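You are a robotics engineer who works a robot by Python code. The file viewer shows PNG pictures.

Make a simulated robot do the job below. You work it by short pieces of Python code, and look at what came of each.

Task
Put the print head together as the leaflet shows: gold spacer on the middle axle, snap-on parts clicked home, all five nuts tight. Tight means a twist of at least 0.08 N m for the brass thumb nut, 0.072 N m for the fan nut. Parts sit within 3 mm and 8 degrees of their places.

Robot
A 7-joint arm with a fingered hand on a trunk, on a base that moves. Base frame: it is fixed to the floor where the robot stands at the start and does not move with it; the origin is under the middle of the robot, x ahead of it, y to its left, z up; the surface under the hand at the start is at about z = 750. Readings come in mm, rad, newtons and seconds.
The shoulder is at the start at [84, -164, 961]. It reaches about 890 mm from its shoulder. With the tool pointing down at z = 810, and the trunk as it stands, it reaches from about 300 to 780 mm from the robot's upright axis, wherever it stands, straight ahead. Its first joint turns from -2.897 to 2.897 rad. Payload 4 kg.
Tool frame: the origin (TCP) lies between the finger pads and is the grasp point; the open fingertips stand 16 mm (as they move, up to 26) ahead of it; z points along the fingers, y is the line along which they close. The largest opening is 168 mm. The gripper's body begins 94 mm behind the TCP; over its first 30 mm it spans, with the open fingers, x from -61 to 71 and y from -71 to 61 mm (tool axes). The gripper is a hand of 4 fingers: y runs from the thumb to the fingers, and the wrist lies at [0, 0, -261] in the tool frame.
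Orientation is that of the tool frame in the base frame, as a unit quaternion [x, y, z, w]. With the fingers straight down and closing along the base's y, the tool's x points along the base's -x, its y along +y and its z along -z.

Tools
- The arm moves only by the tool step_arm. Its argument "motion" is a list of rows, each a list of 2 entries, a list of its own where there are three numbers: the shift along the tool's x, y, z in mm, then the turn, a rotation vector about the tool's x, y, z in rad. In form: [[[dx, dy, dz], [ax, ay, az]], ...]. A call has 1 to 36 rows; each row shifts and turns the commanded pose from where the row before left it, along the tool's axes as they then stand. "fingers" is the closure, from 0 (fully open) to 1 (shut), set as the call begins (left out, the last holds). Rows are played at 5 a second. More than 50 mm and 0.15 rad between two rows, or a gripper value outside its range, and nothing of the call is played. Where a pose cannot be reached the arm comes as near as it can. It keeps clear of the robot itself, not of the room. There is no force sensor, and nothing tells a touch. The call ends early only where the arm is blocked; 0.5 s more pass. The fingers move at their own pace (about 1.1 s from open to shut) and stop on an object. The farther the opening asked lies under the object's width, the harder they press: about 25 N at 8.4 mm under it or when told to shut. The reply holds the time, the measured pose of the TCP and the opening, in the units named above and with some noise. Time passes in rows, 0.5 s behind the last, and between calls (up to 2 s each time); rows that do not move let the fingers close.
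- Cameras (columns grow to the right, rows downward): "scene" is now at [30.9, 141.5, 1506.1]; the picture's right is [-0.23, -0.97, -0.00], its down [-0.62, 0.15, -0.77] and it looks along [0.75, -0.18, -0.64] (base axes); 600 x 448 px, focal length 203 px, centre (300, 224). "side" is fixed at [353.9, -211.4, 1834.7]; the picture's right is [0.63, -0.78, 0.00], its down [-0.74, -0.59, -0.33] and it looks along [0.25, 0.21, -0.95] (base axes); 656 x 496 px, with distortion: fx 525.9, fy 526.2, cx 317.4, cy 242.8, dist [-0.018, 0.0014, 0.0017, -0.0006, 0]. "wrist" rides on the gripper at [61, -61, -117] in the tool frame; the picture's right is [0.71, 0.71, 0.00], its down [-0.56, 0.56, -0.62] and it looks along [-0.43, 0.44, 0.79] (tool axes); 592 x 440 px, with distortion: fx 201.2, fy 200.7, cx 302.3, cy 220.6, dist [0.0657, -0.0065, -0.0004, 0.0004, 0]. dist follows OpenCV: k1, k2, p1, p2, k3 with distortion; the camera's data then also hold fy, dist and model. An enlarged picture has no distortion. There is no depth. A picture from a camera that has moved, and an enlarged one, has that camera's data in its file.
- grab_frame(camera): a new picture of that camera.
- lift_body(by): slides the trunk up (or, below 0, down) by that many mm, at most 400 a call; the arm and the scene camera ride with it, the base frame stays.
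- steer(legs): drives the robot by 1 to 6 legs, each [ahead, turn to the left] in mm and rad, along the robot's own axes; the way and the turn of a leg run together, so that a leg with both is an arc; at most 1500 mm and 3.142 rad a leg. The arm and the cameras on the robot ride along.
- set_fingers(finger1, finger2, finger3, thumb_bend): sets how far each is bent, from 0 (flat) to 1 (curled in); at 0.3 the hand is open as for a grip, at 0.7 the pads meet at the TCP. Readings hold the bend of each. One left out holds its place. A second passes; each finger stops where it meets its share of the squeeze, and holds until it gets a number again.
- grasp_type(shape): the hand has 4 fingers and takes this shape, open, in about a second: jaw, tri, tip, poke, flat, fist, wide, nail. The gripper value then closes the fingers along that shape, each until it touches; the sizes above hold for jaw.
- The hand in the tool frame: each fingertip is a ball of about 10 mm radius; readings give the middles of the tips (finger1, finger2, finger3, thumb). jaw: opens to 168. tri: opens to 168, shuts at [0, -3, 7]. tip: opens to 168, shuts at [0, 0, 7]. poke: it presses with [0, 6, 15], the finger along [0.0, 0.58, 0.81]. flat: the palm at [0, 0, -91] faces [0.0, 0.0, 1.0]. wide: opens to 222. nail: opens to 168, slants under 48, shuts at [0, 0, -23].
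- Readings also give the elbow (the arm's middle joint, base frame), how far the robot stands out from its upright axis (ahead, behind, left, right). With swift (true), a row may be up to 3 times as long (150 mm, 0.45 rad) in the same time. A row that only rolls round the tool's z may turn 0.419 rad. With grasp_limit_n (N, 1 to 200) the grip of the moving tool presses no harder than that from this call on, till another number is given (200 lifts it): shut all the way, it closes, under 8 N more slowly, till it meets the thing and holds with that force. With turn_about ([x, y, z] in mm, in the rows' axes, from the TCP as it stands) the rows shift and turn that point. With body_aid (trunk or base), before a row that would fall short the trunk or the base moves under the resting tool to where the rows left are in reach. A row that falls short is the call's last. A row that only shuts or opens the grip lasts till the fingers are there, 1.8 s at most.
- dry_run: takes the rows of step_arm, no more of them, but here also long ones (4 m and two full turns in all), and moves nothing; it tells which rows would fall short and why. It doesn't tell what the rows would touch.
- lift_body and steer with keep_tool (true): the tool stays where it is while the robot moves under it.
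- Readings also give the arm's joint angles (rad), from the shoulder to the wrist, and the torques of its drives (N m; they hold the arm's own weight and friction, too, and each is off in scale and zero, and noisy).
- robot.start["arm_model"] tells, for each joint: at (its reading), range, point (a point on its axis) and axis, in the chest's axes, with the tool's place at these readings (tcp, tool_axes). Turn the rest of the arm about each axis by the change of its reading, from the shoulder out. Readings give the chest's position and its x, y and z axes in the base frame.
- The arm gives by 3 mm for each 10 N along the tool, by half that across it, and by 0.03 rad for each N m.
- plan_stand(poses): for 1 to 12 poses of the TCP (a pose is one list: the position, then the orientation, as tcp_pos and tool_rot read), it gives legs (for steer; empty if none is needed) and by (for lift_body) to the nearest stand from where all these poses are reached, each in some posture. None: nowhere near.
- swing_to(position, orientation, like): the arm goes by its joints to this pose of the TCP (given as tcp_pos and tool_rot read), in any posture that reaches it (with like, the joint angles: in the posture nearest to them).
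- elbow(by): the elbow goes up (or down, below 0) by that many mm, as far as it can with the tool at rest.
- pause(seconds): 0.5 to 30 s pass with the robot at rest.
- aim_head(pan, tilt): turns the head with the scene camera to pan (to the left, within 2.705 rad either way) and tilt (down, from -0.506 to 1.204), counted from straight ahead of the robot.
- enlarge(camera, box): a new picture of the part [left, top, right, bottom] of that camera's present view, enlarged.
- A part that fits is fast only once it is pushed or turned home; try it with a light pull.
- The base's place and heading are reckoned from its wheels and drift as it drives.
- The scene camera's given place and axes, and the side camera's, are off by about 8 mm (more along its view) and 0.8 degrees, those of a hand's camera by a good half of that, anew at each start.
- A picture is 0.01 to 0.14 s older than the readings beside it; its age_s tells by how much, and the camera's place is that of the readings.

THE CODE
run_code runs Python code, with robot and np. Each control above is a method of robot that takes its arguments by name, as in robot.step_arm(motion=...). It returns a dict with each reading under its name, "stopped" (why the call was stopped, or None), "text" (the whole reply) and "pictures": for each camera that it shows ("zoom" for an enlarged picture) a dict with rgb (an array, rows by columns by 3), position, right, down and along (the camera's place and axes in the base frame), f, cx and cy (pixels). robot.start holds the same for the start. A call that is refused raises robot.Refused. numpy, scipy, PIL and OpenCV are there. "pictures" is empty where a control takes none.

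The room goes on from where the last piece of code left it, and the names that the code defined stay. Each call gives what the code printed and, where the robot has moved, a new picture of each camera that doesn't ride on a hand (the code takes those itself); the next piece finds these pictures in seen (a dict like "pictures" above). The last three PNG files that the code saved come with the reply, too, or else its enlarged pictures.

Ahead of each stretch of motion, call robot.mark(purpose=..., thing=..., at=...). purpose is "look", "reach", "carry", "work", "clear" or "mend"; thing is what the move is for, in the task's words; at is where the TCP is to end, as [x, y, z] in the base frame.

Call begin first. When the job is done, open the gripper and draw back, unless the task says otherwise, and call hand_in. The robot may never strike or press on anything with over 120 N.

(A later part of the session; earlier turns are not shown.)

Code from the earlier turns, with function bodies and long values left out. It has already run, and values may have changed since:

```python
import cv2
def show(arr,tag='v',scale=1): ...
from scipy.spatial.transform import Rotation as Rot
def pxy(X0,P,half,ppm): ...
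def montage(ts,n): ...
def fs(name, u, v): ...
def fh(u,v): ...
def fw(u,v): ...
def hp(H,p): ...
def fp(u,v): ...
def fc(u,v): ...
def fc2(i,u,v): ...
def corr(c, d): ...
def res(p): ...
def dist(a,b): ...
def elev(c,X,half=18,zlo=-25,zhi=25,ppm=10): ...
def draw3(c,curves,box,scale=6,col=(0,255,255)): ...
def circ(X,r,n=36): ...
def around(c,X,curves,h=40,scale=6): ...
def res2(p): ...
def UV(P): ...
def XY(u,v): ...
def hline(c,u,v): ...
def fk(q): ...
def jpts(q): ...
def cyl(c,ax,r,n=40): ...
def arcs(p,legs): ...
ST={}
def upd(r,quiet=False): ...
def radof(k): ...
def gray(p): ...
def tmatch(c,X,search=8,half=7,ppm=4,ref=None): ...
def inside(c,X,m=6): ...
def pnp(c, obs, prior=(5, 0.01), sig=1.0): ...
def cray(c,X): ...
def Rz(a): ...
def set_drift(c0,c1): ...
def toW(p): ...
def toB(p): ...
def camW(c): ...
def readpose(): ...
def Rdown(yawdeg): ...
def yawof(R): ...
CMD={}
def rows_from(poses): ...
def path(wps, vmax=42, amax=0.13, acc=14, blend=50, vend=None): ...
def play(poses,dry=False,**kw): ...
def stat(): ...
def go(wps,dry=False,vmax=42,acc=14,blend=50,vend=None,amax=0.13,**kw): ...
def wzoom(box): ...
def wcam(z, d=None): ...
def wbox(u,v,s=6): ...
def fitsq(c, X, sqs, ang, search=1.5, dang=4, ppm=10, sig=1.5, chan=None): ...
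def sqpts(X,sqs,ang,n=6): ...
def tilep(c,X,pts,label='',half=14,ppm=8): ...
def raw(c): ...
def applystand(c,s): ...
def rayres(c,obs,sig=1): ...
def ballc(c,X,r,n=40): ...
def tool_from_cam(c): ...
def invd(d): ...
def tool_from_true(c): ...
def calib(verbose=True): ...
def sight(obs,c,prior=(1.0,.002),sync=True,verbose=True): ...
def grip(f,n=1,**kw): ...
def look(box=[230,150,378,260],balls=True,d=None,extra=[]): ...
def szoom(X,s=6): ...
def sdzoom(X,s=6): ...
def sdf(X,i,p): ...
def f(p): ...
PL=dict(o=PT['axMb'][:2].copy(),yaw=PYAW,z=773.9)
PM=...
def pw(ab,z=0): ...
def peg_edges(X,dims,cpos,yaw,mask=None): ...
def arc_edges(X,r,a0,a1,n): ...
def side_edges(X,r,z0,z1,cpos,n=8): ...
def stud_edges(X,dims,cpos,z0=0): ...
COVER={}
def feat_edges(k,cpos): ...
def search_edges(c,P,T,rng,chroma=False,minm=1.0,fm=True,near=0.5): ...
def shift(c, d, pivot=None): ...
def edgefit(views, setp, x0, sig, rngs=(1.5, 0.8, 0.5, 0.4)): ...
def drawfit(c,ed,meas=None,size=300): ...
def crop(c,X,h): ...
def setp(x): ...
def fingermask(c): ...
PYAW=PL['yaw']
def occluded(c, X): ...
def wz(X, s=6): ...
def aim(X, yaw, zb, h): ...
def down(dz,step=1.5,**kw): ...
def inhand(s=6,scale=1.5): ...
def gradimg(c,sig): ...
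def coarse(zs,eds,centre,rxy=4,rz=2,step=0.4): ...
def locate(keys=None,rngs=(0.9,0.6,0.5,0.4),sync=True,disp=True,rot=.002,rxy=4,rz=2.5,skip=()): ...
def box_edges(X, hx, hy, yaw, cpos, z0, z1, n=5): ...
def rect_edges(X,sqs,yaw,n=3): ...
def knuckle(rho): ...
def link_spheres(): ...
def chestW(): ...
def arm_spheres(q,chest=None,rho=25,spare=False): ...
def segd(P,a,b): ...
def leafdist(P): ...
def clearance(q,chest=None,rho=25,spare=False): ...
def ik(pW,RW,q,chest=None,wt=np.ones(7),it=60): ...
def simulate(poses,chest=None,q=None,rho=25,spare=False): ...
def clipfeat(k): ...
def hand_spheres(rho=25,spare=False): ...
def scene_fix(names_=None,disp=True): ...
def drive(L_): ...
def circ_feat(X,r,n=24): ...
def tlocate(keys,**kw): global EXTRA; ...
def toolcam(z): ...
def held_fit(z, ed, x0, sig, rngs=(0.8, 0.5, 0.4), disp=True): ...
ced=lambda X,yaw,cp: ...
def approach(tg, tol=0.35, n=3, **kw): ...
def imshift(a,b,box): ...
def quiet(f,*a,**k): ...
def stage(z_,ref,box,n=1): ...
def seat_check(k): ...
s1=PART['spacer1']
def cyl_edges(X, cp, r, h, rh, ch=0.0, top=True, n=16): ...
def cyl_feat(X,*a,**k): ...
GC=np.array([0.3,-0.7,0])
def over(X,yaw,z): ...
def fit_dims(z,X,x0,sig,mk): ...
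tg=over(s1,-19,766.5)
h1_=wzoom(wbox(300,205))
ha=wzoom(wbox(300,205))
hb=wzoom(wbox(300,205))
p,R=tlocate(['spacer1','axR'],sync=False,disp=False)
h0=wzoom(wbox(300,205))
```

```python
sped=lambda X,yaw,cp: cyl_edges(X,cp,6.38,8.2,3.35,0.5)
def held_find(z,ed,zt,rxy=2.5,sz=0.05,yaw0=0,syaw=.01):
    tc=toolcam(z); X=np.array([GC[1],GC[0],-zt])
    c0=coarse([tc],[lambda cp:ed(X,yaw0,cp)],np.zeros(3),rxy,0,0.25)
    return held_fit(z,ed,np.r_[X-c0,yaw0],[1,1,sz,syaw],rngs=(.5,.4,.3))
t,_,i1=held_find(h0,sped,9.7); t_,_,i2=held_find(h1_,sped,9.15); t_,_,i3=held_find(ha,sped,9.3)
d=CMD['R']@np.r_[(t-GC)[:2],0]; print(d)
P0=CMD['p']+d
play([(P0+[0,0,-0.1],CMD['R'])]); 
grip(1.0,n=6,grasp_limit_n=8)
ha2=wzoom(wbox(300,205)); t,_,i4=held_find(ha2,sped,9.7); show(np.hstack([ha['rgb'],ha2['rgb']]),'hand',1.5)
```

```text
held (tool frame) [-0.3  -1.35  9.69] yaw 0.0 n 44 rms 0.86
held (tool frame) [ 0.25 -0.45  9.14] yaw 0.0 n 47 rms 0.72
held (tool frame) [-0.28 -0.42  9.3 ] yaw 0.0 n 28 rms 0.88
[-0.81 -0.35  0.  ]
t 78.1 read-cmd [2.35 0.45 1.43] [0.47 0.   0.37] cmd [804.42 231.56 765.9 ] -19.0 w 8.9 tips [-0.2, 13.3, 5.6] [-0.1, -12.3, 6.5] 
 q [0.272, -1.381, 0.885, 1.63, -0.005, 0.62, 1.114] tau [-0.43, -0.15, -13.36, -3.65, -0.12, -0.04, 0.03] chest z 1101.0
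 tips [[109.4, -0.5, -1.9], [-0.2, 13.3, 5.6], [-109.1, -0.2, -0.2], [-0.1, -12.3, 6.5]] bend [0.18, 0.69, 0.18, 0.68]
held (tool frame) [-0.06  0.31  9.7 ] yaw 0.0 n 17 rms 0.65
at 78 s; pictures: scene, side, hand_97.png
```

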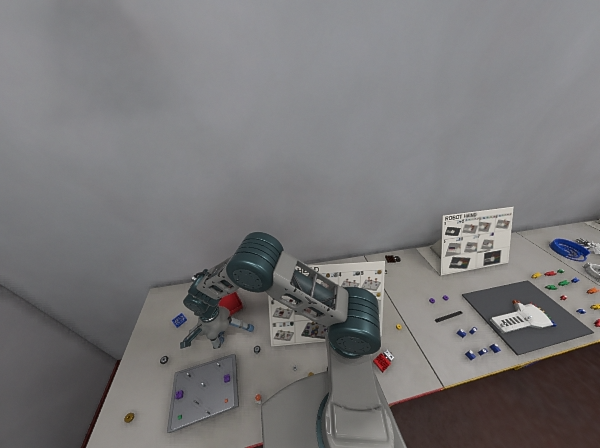

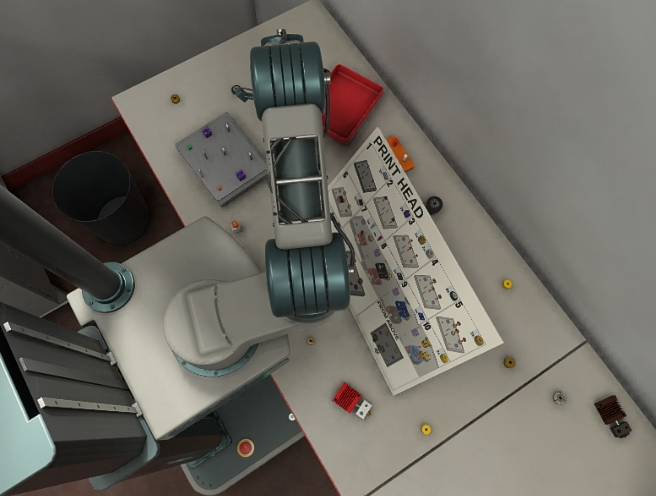

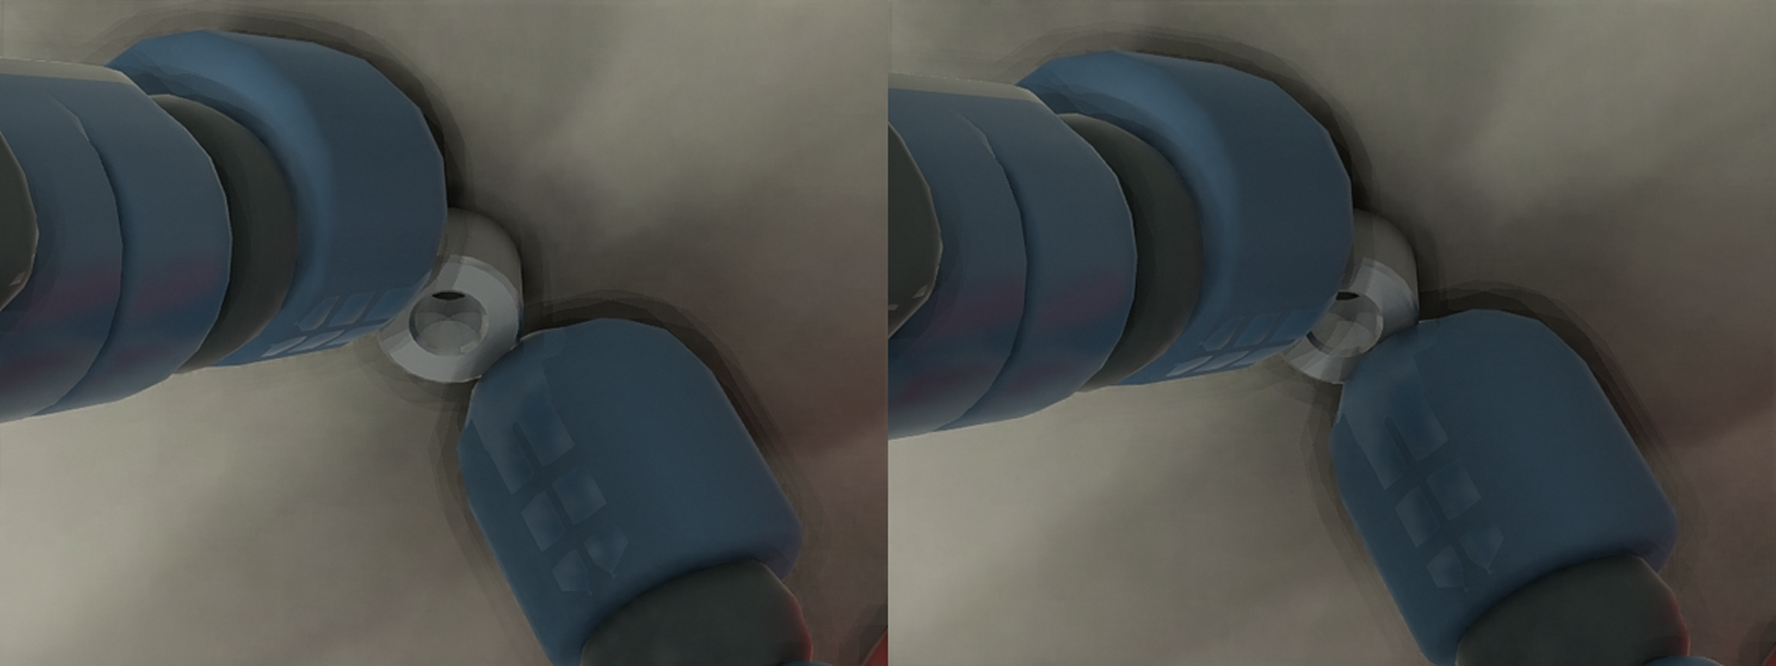

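```python
r=upd(robot.pause(seconds=1.0)); stat(); print(ST['fingertips'],ST['bend'])
ha3=wzoom(wbox(300,205)); show(np.hstack([ha2['rgb'],ha3['rgb']]),'hand',1.2)
```

```text
t 79.1 read-cmd [2.35 0.45 1.43] [0.47 0.   0.37] cmd [804.42 231.56 765.9 ] -19.0 w 8.9 tips [-0.2, 13.3, 5.6] [-0.1, -12.3, 6.5] 
 q [0.272, -1.381, 0.885, 1.63, -0.005, 0.62, 1.114] tau [-0.51, -0.18, -13.44, -3.73, -0.12, -0.05, 0.04] chest z 1101.0
[[98.3, 0.3, 4.9], [-0.2, 13.3, 5.6], [-98.6, -0.9, 3.3], [-0.1, -12.3, 6.5]] [0.27, 0.69, 0.26, 0.68]
at 79 s; pictures: scene, side, hand_98.png
```

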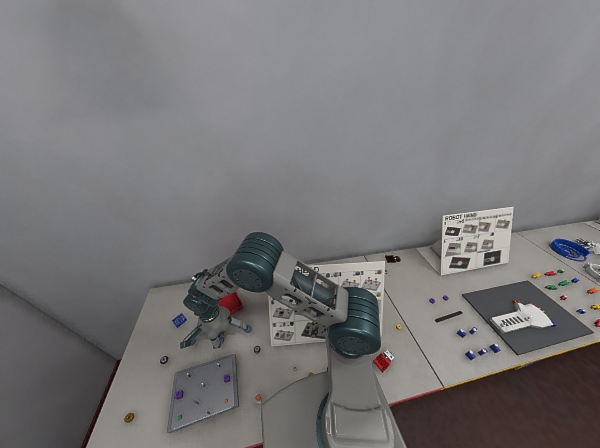

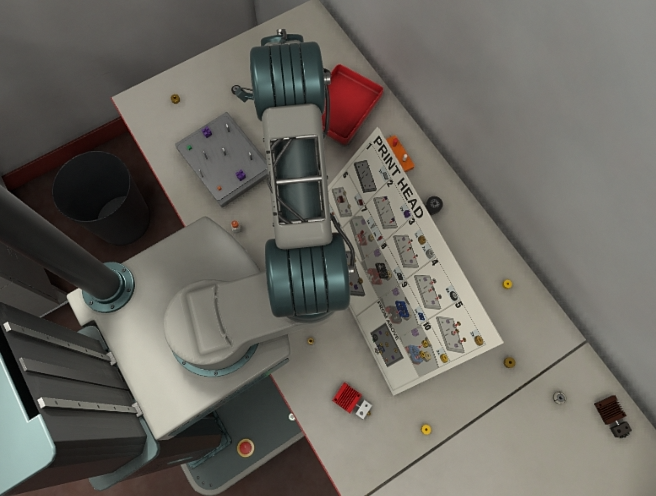

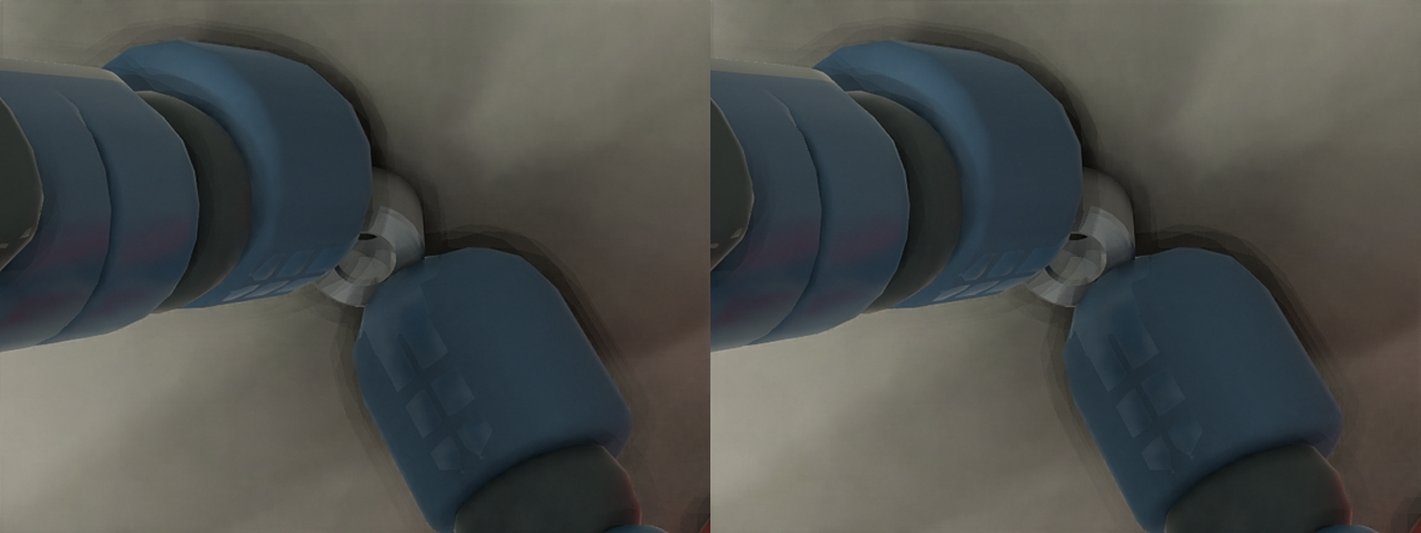

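```python
robot.mark(purpose='carry',thing='grey spacer',at=toB(pw(PM['axL'],18)).round(0).tolist())
P0=CMD['p'].copy(); play([(P0+[0,0,dz],CMD['R']) for dz in (1.5,4,8,14,20,24)]); stat(); print(ST['fingertips'],ST['bend'])
hb=wzoom(wbox(300,205)); show(np.hstack([ha3['rgb'],hb['rgb']]),'hand',1.5)
```

```text
t 80.7 read-cmd [ 0.64  0.92 -0.37] [ 0.37 -0.06  0.28] cmd [804.42 231.56 789.9 ] -19.0 w 0.0 tips [0.4, 8.1, 6.4] [-0.3, -5.7, 7.3] 
 q [0.276, -1.384, 0.822, 1.649, -0.005, 0.667, 1.115] tau [-0.42, -0.03, -14.05, -4.54, -0.03, 0.01, 0.02] chest z 1101.0
[[118.9, -0.6, -7.8], [0.4, 8.1, 6.4], [-118.2, 0.4, -8.4], [-0.3, -5.7, 7.3]] [0.1, 0.71, 0.1, 0.7]
at 81 s; pictures: scene, side, hand_99.png
```

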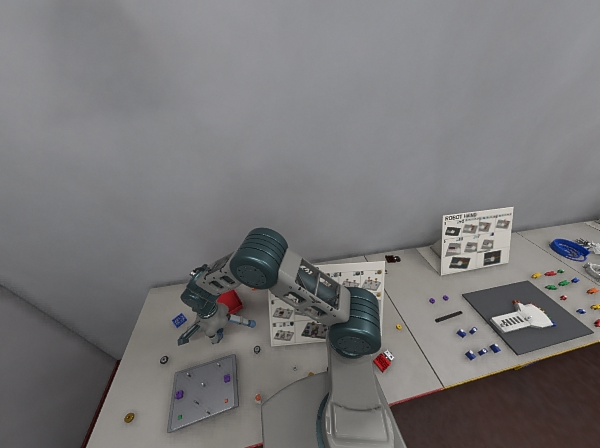

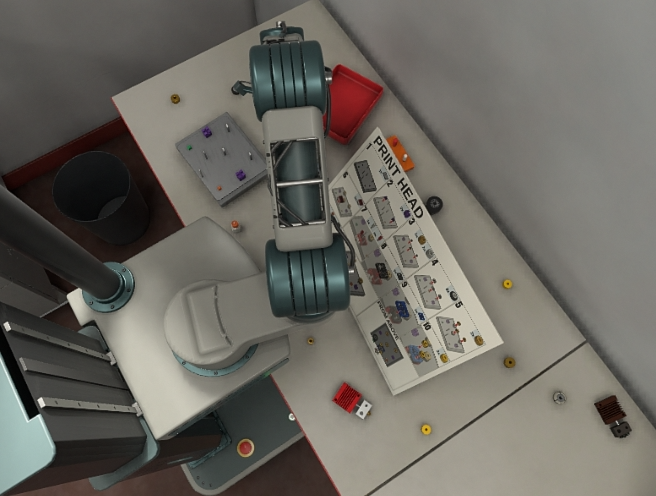

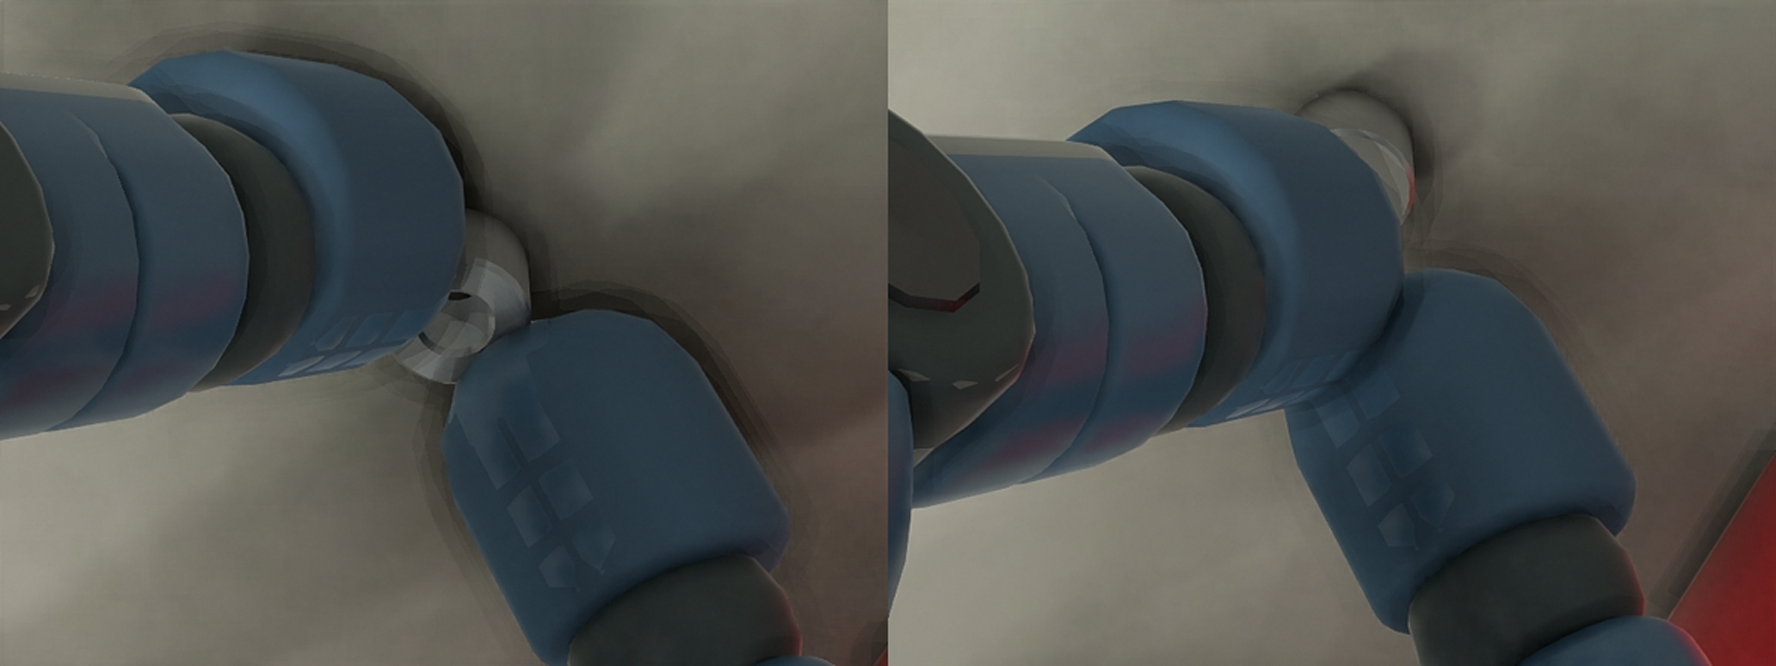

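```python
robot.mark(purpose='mend',thing='grey spacer',at=toB(s1+[0,0,10]).round(0).tolist())
quiet(grip,0.885)
go([(np.r_[CMD['p'][:2],764.3],-19)],vmax=6,acc=4,vend=2.5); print(ST['fingertips'])
p,R=tlocate(['axR'],sync=False,disp=False,rot=.0005); 
h0=wzoom(wbox(300,205)); t,_,i1=held_find(h0,sped,8.9); show(np.hstack([h1_['rgb'],h0['rgb']]),'hand',1.3)
```

```text
t 83.6 read-cmd [0.44 1.34 2.13] [0.56 0.07 0.28] cmd [804.42 231.56 764.3 ] -19.0 w 20.5 tips [0.1, 18.8, 5.9] [-0.1, -19.9, 6.5] 
 q [0.265, -1.375, 0.871, 1.637, -0.007, 0.63, 1.115] tau [-0.62, -0.08, -10.93, -3.16, 0.16, -0.39, 0.02] chest z 1094.6
[[123.6, -0.9, -11.5], [0.1, 18.8, 5.9], [-123.7, -0.6, -13.4], [-0.1, -19.9, 6.5]]
sight [803.95 233.   766.37] yaw -18.84 tilt [-0.    0.44] | -cmd [-0.46  1.44  2.07] 0.16 | -read [-0.91  0.09 -0.06] 
   fix [-0.61  0.19  1.17 -0.   -0.   -0.  ] sd [0.53 0.39 0.94] {'axR': 36} rms 0.81
held (tool frame) [-0.73  0.58  8.89] yaw 0.0 n 47 rms 1.06
at 84 s; pictures: scene, side, loc_100.png, hand_101.png
```

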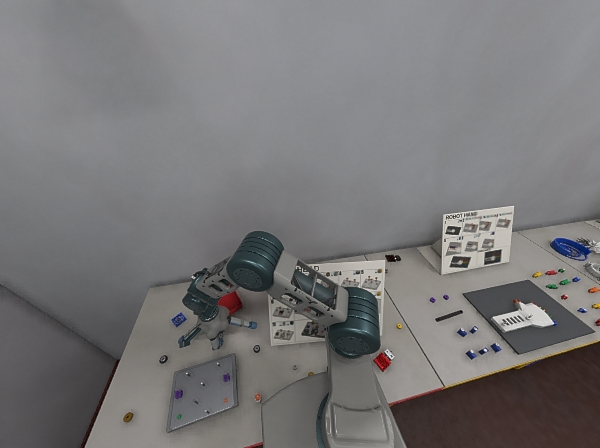

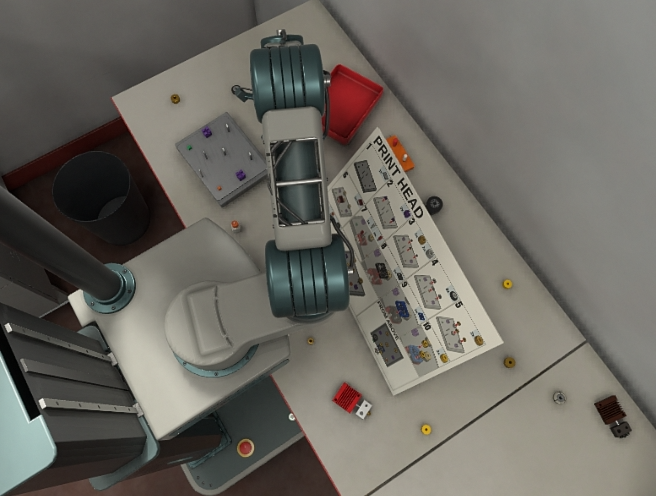

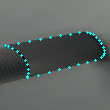

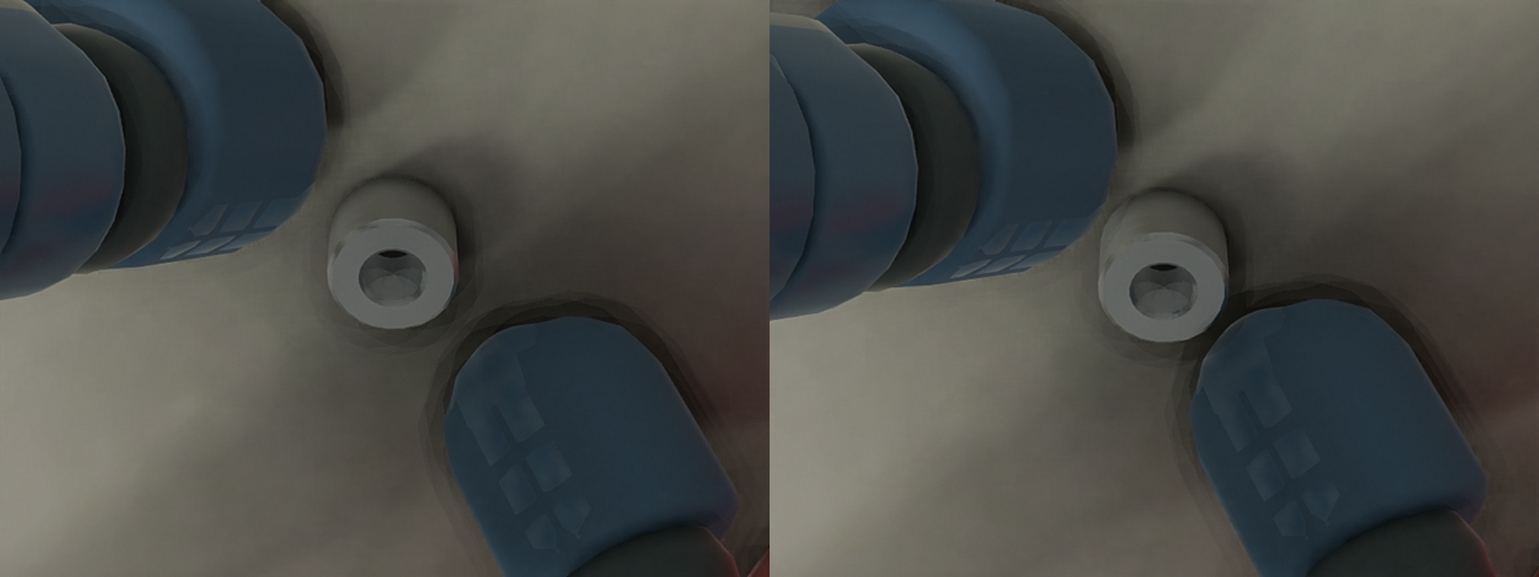

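```python
d=CMD['R']@np.array([-0.7,0.7,0]); P0=CMD['p']+d+[0,0,1.0]
quiet(play,[(P0,CMD['R'])])
grip(1.0,n=6,grasp_limit_n=3)
ha=wzoom(wbox(300,205))
play([(P0+[0,0,dz],CMD['R']) for dz in (1.5,3,4.5)]); stat(); print(ST['fingertips'],ST['bend'])
hb=wzoom(wbox(300,205)); show(np.hstack([ha['rgb'],hb['rgb']]),'hand',1.5)
```

```text
t 85.7 read-cmd [1.51 1.74 1.83] [ 0.41 -0.32  0.12] cmd [804.85 230.67 765.3 ] -19.0 w 7.1 tips [-0.2, 14.1, 6.8] [-0.3, -13.6, 6.7] 
 q [0.269, -1.377, 0.867, 1.641, -0.002, 0.625, 1.114] tau [-0.65, -0.74, -10.73, -2.23, -0.34, 0.11, 0.03] chest z 1094.5
 tips [[116.7, 0.2, -6.2], [-0.2, 14.1, 6.8], [-114.3, -0.1, -4.1], [-0.3, -13.6, 6.7]] bend [0.13, 0.68, 0.13, 0.68]
t 86.6 read-cmd [ 1.01  0.53 -0.47] [0.47 0.   0.28] cmd [804.85 230.67 769.8 ] -19.0 w 7.1 tips [-0.2, 14.1, 6.8] [-0.3, -13.6, 6.7] 
 q [0.269, -1.375, 0.859, 1.644, -0.005, 0.634, 1.112] tau [-0.23, 0.02, -14.42, -3.98, -0.12, 0.07, 0.03] chest z 1095.5
[[112.2, 0.3, -3.6], [-0.2, 14.1, 6.8], [-111.9, 0.1, -2.2], [-0.3, -13.6, 6.7]] [0.15, 0.68, 0.15, 0.68]
at 87 s; pictures: scene, side, hand_102.png
```

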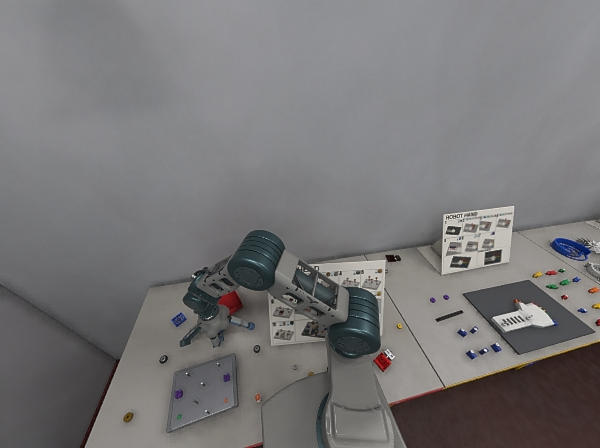

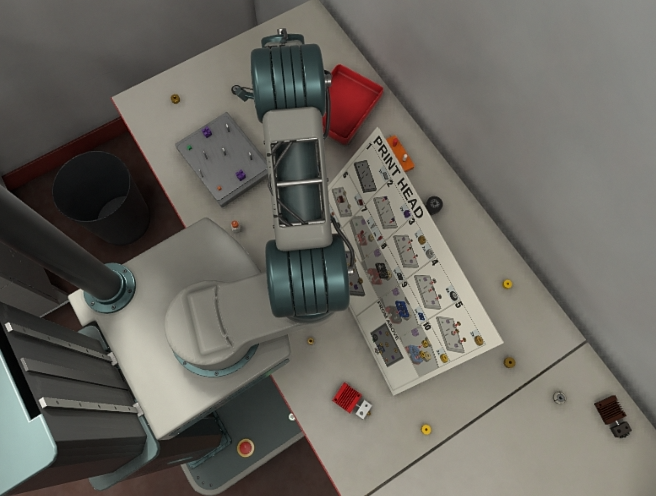

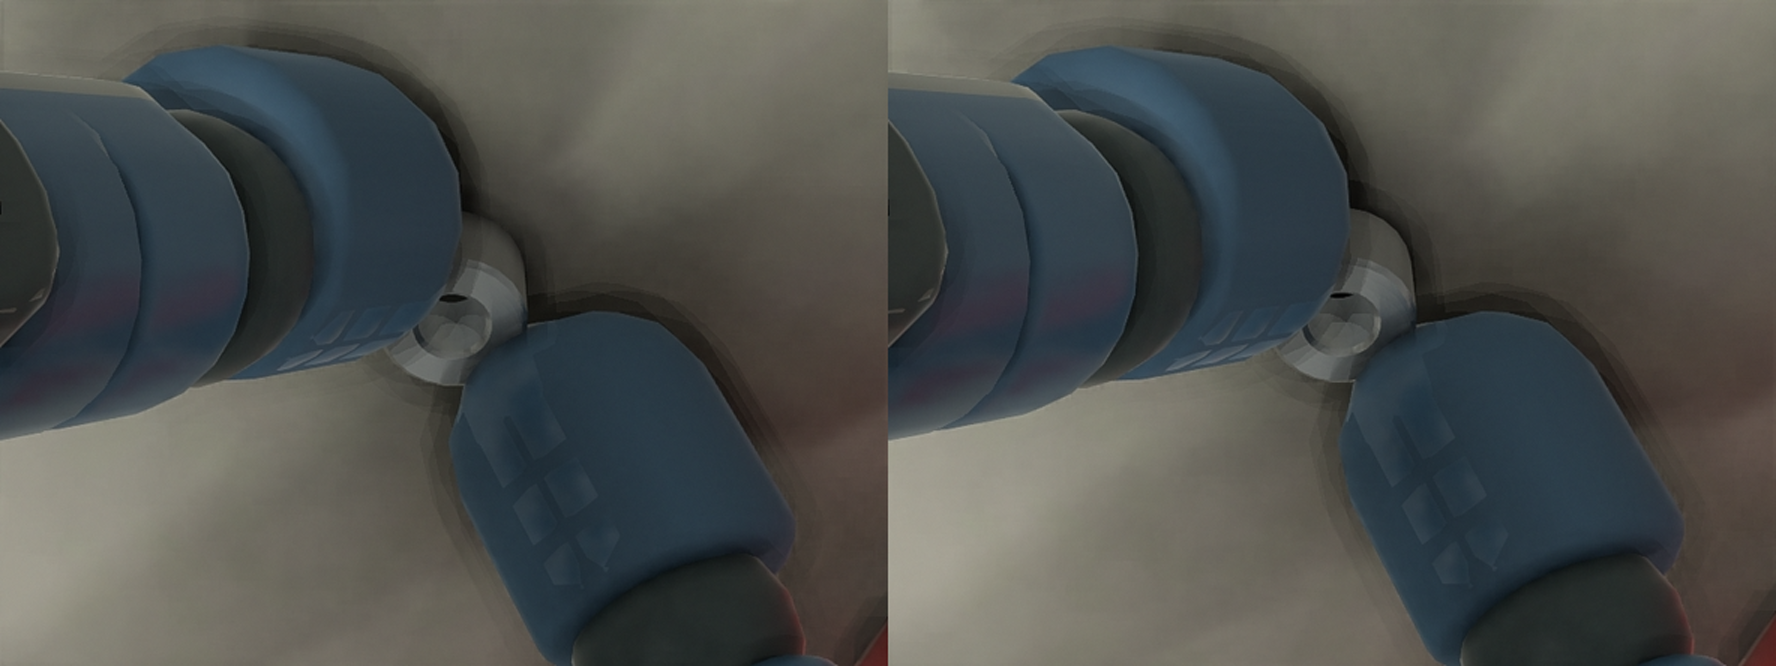

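```python
robot.mark(purpose='carry',thing='grey spacer',at=toB(pw(PM['axL'],18)).round(0).tolist())
P0=CMD['p'].copy(); play([(P0+[0,0,dz],CMD['R']) for dz in (1,2,3,4,5,6)]); stat(); print(ST['fingertips'],ST['bend'])
hc=wzoom(wbox(300,205)); show(np.hstack([hb['rgb'],hc['rgb']]),'hand',1.5)
BX=(295,180,345,245); print(imshift(ha,hb,BX),imshift(hb,hc,BX))
```

```text
t 88.2 read-cmd [-0.19  0.32  1.43] [0.47 0.   0.28] cmd [804.85 230.67 775.8 ] -19.0 w 7.1 tips [-0.2, 14.1, 6.8] [-0.3, -13.6, 6.7] 
 q [0.269, -1.377, 0.84, 1.651, -0.005, 0.648, 1.114] tau [-0.51, -0.19, -14.36, -4.12, 0.0, 0.02, 0.05] chest z 1095.5
[[111.0, 0.4, -3.1], [-0.2, 14.1, 6.8], [-111.9, 0.1, -2.2], [-0.3, -13.6, 6.7]] [0.16, 0.68, 0.16, 0.68]
(array([ 0.45, -1.63], dtype=float32), 0.9492796063423157) (array([0.1 , 0.11], dtype=float32), 0.9388185739517212)
at 88 s; pictures: scene, side, hand_103.png
```

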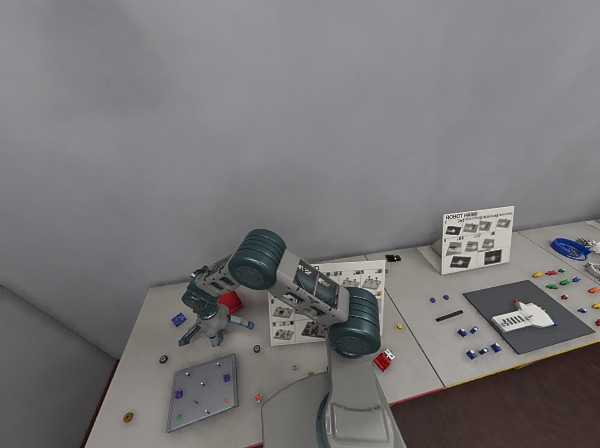

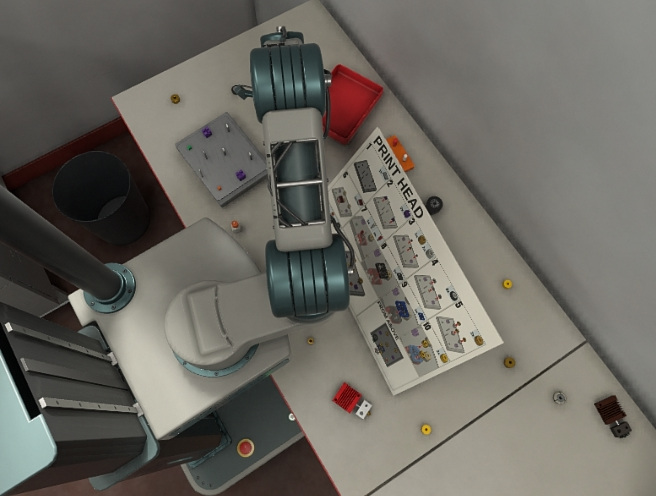

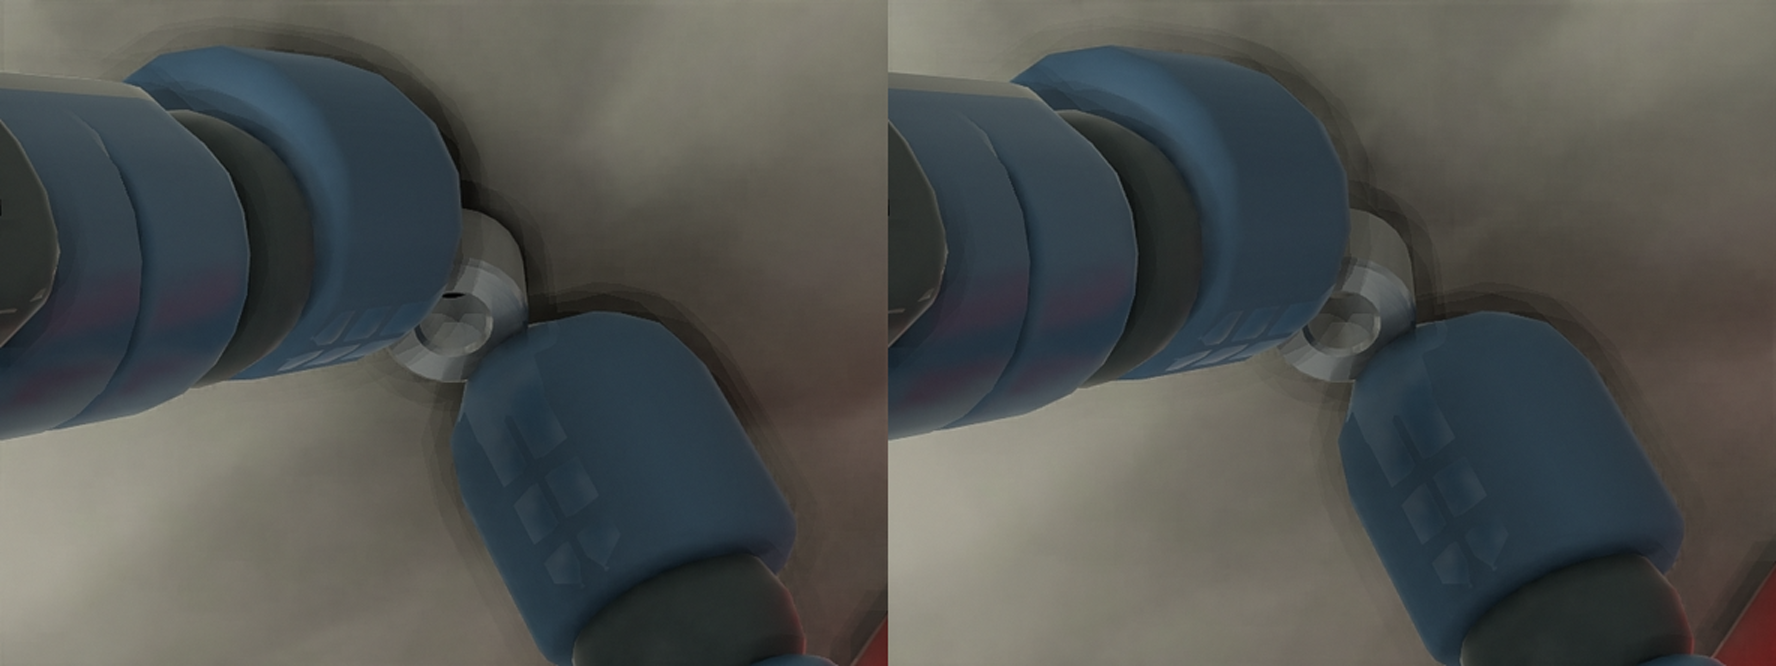

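```python
t,_,i1=held_find(hc,sped,9.3); t_,_,i2=held_find(ha,sped,9.0)
HELD={'t':t,'yaw':0}; ZA_=PL['z']+30
tg=aim(pw(PM['axL']),PYAW+20,ZA_+3,8.1); print(tg)
go([(np.r_[CMD['p'][:2],846],None),(np.r_[tg[0][:2],846],tg[1]),(tg[0]+[0,0,5],tg[1])],vmax=26,acc=7,blend=25,vend=3); print(ST['fingertips'])
p,R=locate(sync=False); print('off',p-tg[0])
hd=wzoom(wbox(300,200)); print(imshift(hc,wzoom(wbox(300,205)),BX))
show(np.hstack([cv2.resize(i1,(444,444)),hd['rgb'][:444]]),'hand',1.5)
```

```text
held (tool frame) [-0.04 -0.17  9.3 ] yaw 0.0 n 21 rms 0.68
held (tool frame) [-0.14 -0.1   9.  ] yaw 0.0 n 22 rms 0.51
(array([724.4 , 347.89, 824.2 ]), np.float64(5.920550263116461))
t 91.0 read-cmd [ 0.79 -1.76  0.32] [ 0.48 -0.39 -0.09] cmd [724.4  347.89 829.2 ] 5.9 w 7.1 tips [-0.2, 14.1, 6.8] [-0.3, -13.6, 6.7] 
 q [0.086, -1.501, 0.747, 1.59, 0.003, 0.794, 0.986] tau [0.05, -0.51, -14.47, -4.61, -0.1, -0.06, 0.09] chest z 1096.0
[[111.0, 0.4, -3.1], [-0.2, 14.1, 6.8], [-111.9, 0.1, -2.2], [-0.3, -13.6, 6.7]]
sight [723.79 347.13 829.  ] yaw 5.77 tilt [0.47 0.35] | -cmd [-0.6  -0.76 -0.21] -0.15 | -read [-1.39  1.   -0.53] 
   fix [-1.08  1.15  0.52 -0.08 -0.05 -0.06] sd [0.16 0.14 0.11] {'axM': 27, 'axL': 24, 'stA': 36, 'stB': 36, 'pegG': 28, 'pegO': 28, 'clipR': 48, 'clipL': 47} rms 0.62
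off [-0.6  -0.76  4.79]
(array([ 0.1 , -0.22], dtype=float32), 0.8662610054016113)
at 91 s; pictures: scene, side, loc_104.png, hand_105.png
```

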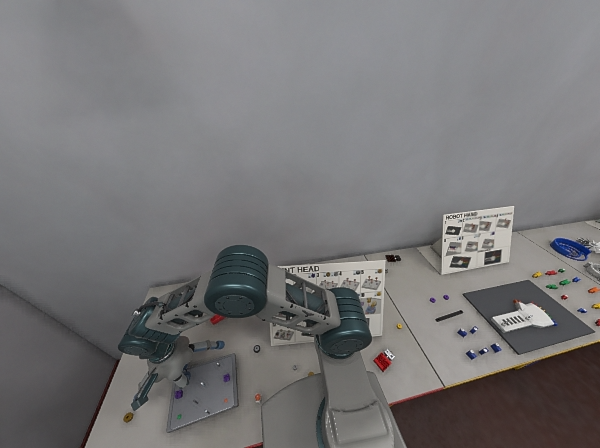

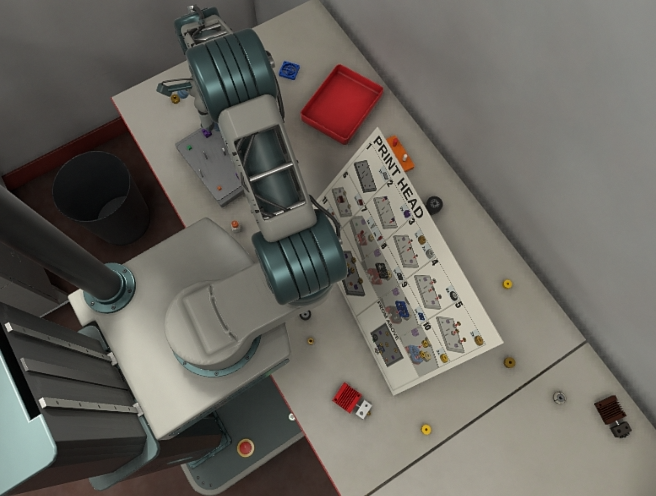

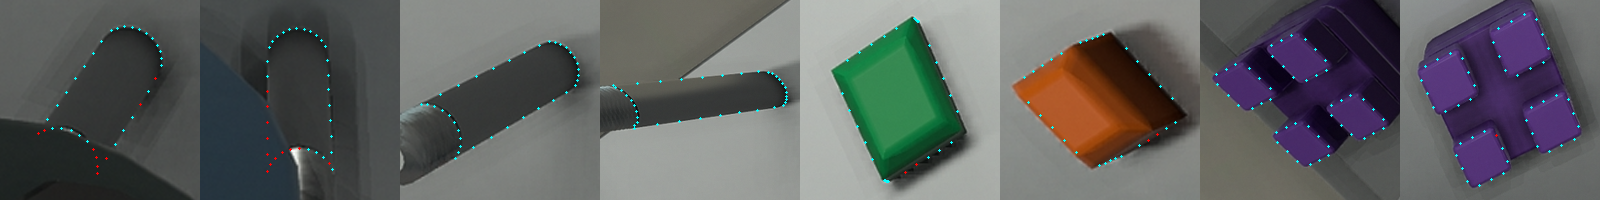

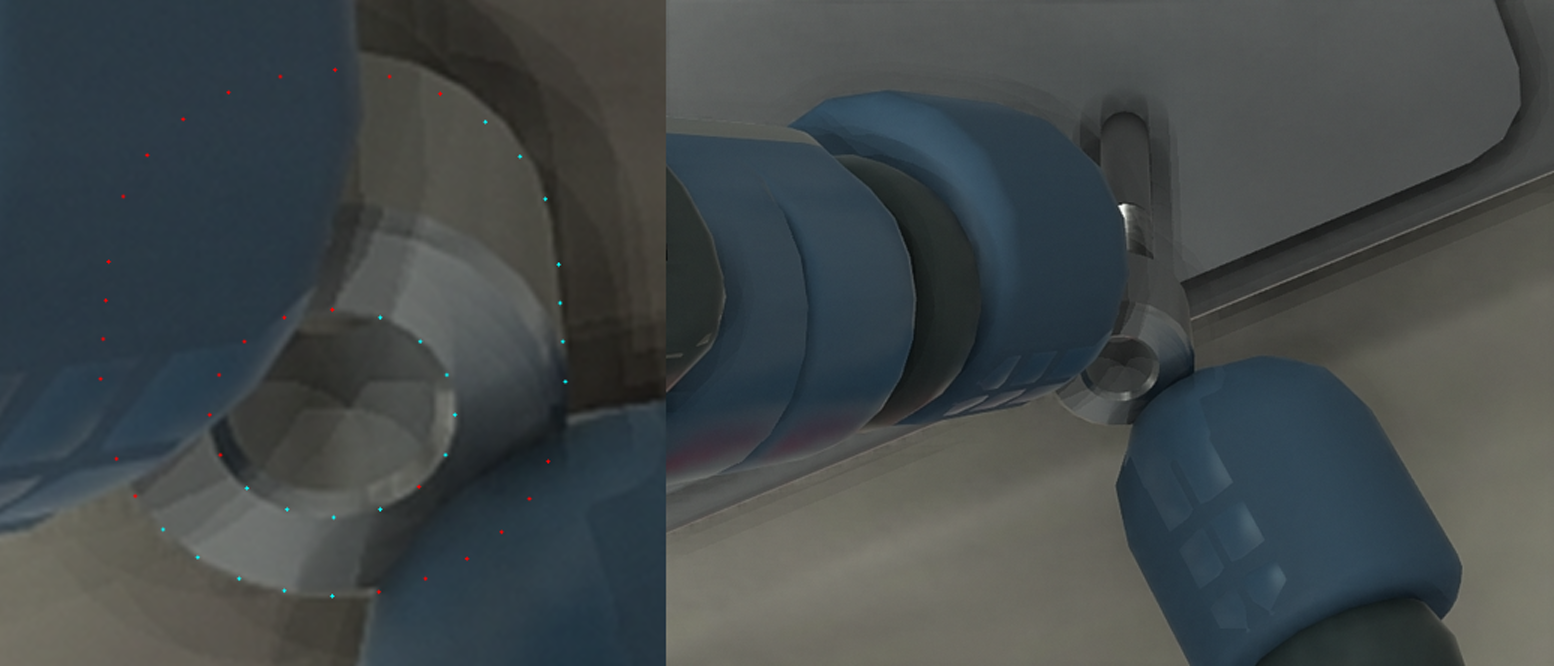

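```python
CMD['R']=Rot.from_rotvec(np.radians([0.35,-0.2,0])).as_matrix()@CMD['R']
e=approach((tg[0]-[0,0,1],tg[1]))
if e<0.5:
    P0=CMD['p'].copy(); zs_=PL['z']+8.1+HELD['t'][2]; print('seat',zs_)
    play([(np.r_[tg[0][:2],z_],CMD['R']) for z_ in np.linspace(P0[2],815,7)[1:]]); stat()
    p,R=locate(sync=False,disp=False,skip=['axL']); he=wzoom(wbox(300,205)); print(imshift(hc,he,BX))
    show(np.hstack([hc['rgb'],he['rgb']]),'hand',1.4)
```

```text
t 91.9 read-cmd [ 0.69 -0.06  0.12] [-0.01 -0.26 -0.16] cmd [724.4  347.89 823.2 ] 5.9 w 7.1 tips [-0.2, 14.1, 6.8] [-0.3, -13.6, 6.7] 
 q [0.075, -1.489, 0.766, 1.58, 0.003, 0.796, 0.988] tau [-0.7, 0.22, -14.13, -5.16, 0.0, 0.02, 0.03] chest z 1096.0
sight [723.76 348.66 823.21] yaw 5.77 tilt [ 0.21 -0.1 ] | -cmd [-0.63  0.76  0.01] -0.15 | -read [-1.32  0.82 -0.11] 
   fix [-0.87  0.78  0.82 -0.03 -0.05 -0.08] sd [0.16 0.12 0.11] {'axM': 22, 'axL': 17, 'stA': 36, 'stB': 36, 'pegG': 30, 'pegO': 28, 'clipR': 48, 'clipL': 48} rms 0.72
off target [-0.63  0.76  0.01]
t 92.4 read-cmd [ 0.59 -0.86  0.32] [-0.01 -0.26 -0.16] cmd [724.4  347.89 822.9 ] 5.9 w 7.1 tips [-0.2, 14.1, 6.8] [-0.3, -13.6, 6.7] 
 q [0.075, -1.487, 0.766, 1.58, 0.003, 0.796, 0.984] tau [-0.03, 0.05, -14.38, -4.88, -0.06, 0.0, 0.01] chest z 1096.0
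sight [724.82 348.33 822.99] yaw 5.77 tilt [ 0.2  -0.09] | -cmd [0.42 0.44 0.09] -0.15 | -read [-0.17  1.3  -0.23] 
   fix [-0.41  0.76  0.41 -0.17 -0.01 -0.02] sd [0.15 0.13 0.12] {'axM': 20, 'axL': 17, 'stA': 36, 'stB': 36, 'pegG': 30, 'pegO': 28, 'clipR': 48, 'clipL': 48} rms 0.7
off target [ 0.42  0.44 -0.21]
t 92.8 read-cmd [ 1.59 -0.66  1.22] [-0.01 -0.26 -0.16] cmd [724.4  347.89 822.6 ] 5.9 w 7.1 tips [-0.2, 14.1, 6.8] [-0.3, -13.6, 6.7] 
 q [0.077, -1.489, 0.764, 1.583, 0.003, 0.794, 0.984] tau [-0.14, -0.21, -14.54, -4.76, 0.03, 0.01, 0.04] chest z 1096.0
sight [724.38 347.56 822.75] yaw 5.78 tilt [ 0.19 -0.1 ] | -cmd [-0.02 -0.34  0.15] -0.14 | -read [-1.61  0.32 -1.07] 
   fix [-1.13  0.29 -0.52 -0.18 -0.03 -0.02] sd [0.15 0.13 0.1 ] {'axM': 21, 'axL': 22, 'stA': 36, 'stB': 36, 'pegG': 30, 'pegO': 28, 'clipR': 48, 'clipL': 48} rms 0.69
off target [-0.02 -0.34 -0.45]
seat 791.203612006524
t 94.5 read-cmd [ 0.99 -0.45  0.62] [-0.01 -0.26 -0.16] cmd [724.4  347.89 815.  ] 5.9 w 0.0 tips [0.0, 9.2, 6.4] [-0.6, -7.8, 6.7] 
 q [0.073, -1.485, 0.784, 1.581, 0.003, 0.775, 0.984] tau [0.12, -0.48, -13.91, -4.15, 0.0, 0.05, 0.03] chest z 1096.0
sight [724.77 348.13 814.78] yaw 5.79 tilt [ 0.23 -0.07] | -cmd [ 0.38  0.24 -0.22] -0.13 | -read [-0.61  0.69 -0.84] 
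   fix [-1.32  1.98  0.28 -0.11  0.02 -0.  ] sd [0.17 0.13 0.13] {'stA': 36, 'stB': 36, 'pegG': 30, 'pegO': 26, 'clipR': 48, 'clipL': 48} rms 0.71
(array([-16.15,  -7.23], dtype=float32), 0.5067995190620422)
at 95 s; pictures: scene, side, loc_108.png, loc_109.png, hand_110.png
```

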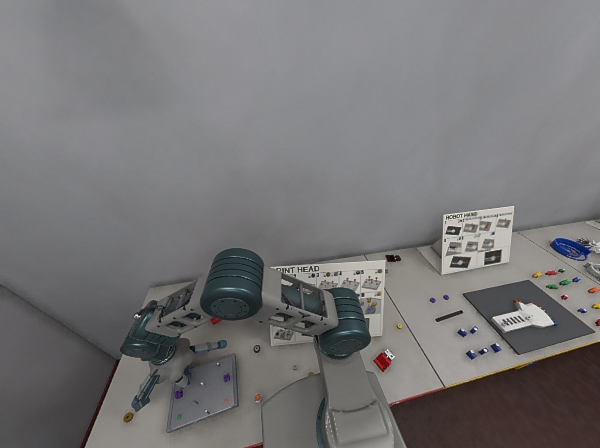

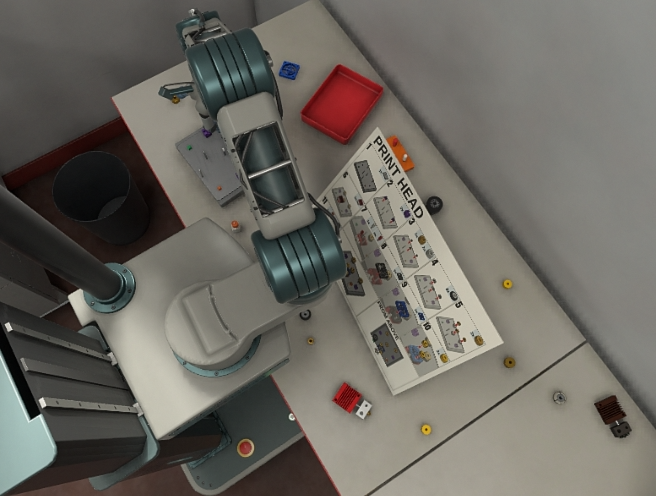

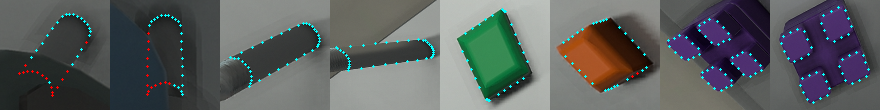

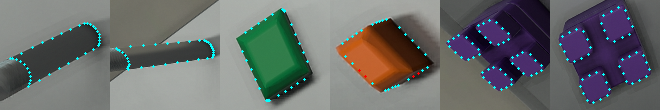

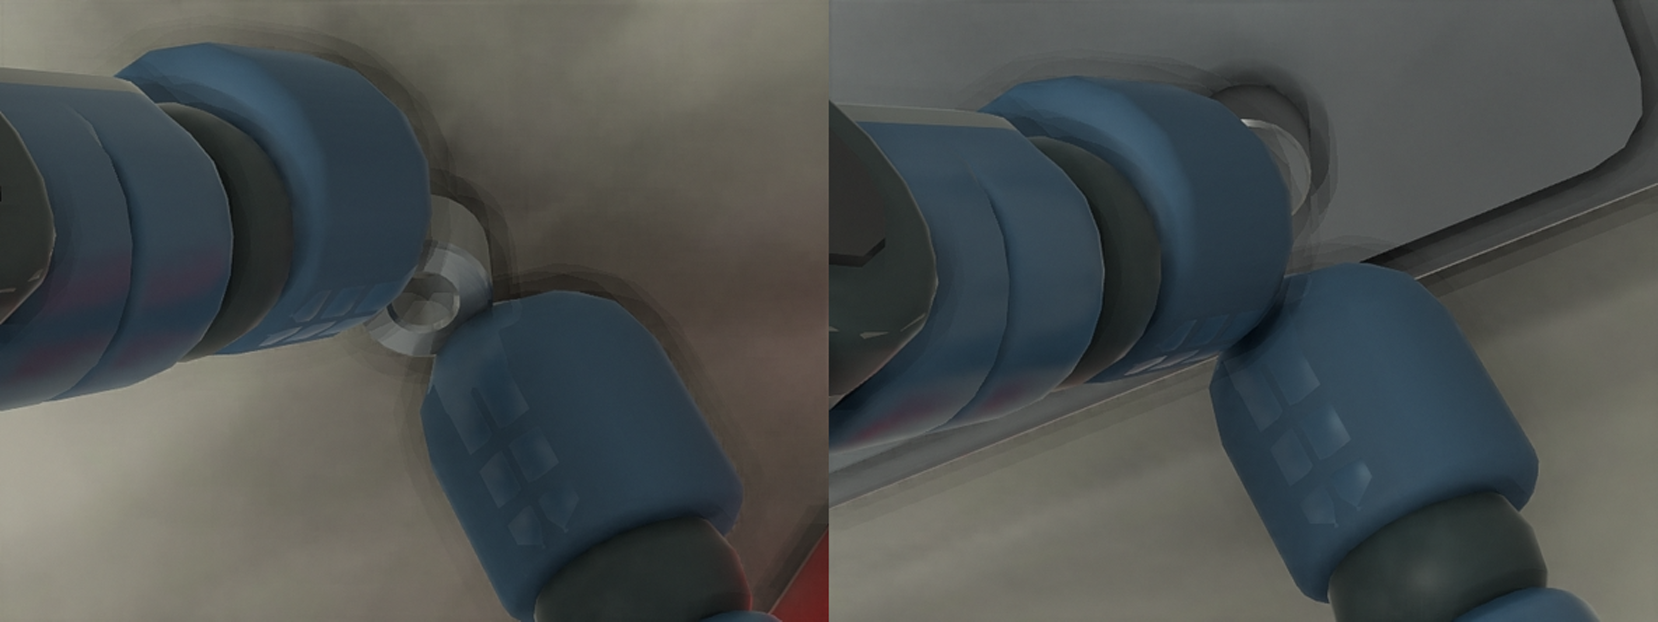

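```python
robot.mark(purpose='clear',thing='grey spacer',at=toB(np.r_[CMD['p'][:2],860]).round(0).tolist())
quiet(grip,0.87)
go([(np.r_[CMD['p'][:2],860],None)],vmax=18,acc=7)
COVER['axL']=8
p,R=locate(sync=False,disp=False,skip=['axL'])
def seat_cyl(k,h,mk,lab=''):
    X=pw(PM[k],h); z=wz(X-[0,0,3]); st_={}
    def setp(x): st_['x']=x
    e=lambda cp: mk(X+st_['x'],cp)
    x,s,meas=edgefit([((lambda x:z),e,False)],setp,np.zeros(3),np.array([.15,.15,3]),rngs=(1.2,.7,.5,.35)); print(lab,k,'seat offset',x,'n',meas[0][2].sum(),'rms',np.sqrt(np.mean(s.fun**2)).round(2)); return x,drawfit(z,e,meas[0],500)
x,im=seat_cyl('axL',8,lambda X,cp:cyl_edges(X,cp,6.38,8.3,0,0.5)); show(im,'seat')
```

```text
t 97.1 read-cmd [1.98 0.51 1.12] [-0.01 -0.26 -0.16] cmd [724.4  347.89 860.  ] 5.9 w 23.5 tips [0.3, 20.3, 6.5] [1.3, -20.4, 6.9] 
 q [0.065, -1.477, 0.681, 1.581, 0.003, 0.88, 0.983] tau [-0.68, 0.09, -14.15, -5.32, -0.04, 0.09, 0.07] chest z 1096.0
sight [725.48 348.96 860.27] yaw 5.77 tilt [ 0.21 -0.07] | -cmd [1.08 1.07 0.27] -0.15 | -read [-0.9   0.56 -0.85] 
   fix [-1.15  0.98 -0.2  -0.06  0.    0.  ] sd [0.23 0.2  0.14] {'axM': 33, 'stA': 34, 'stB': 36, 'pegG': 28, 'pegO': 29, 'clipR': 27, 'clipL': 48} rms 0.72
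 axL seat offset [-0.08  0.05 -0.22] n 26 rms 1.13
at 97 s; pictures: scene, side, loc_111.png, seat_112.png
```

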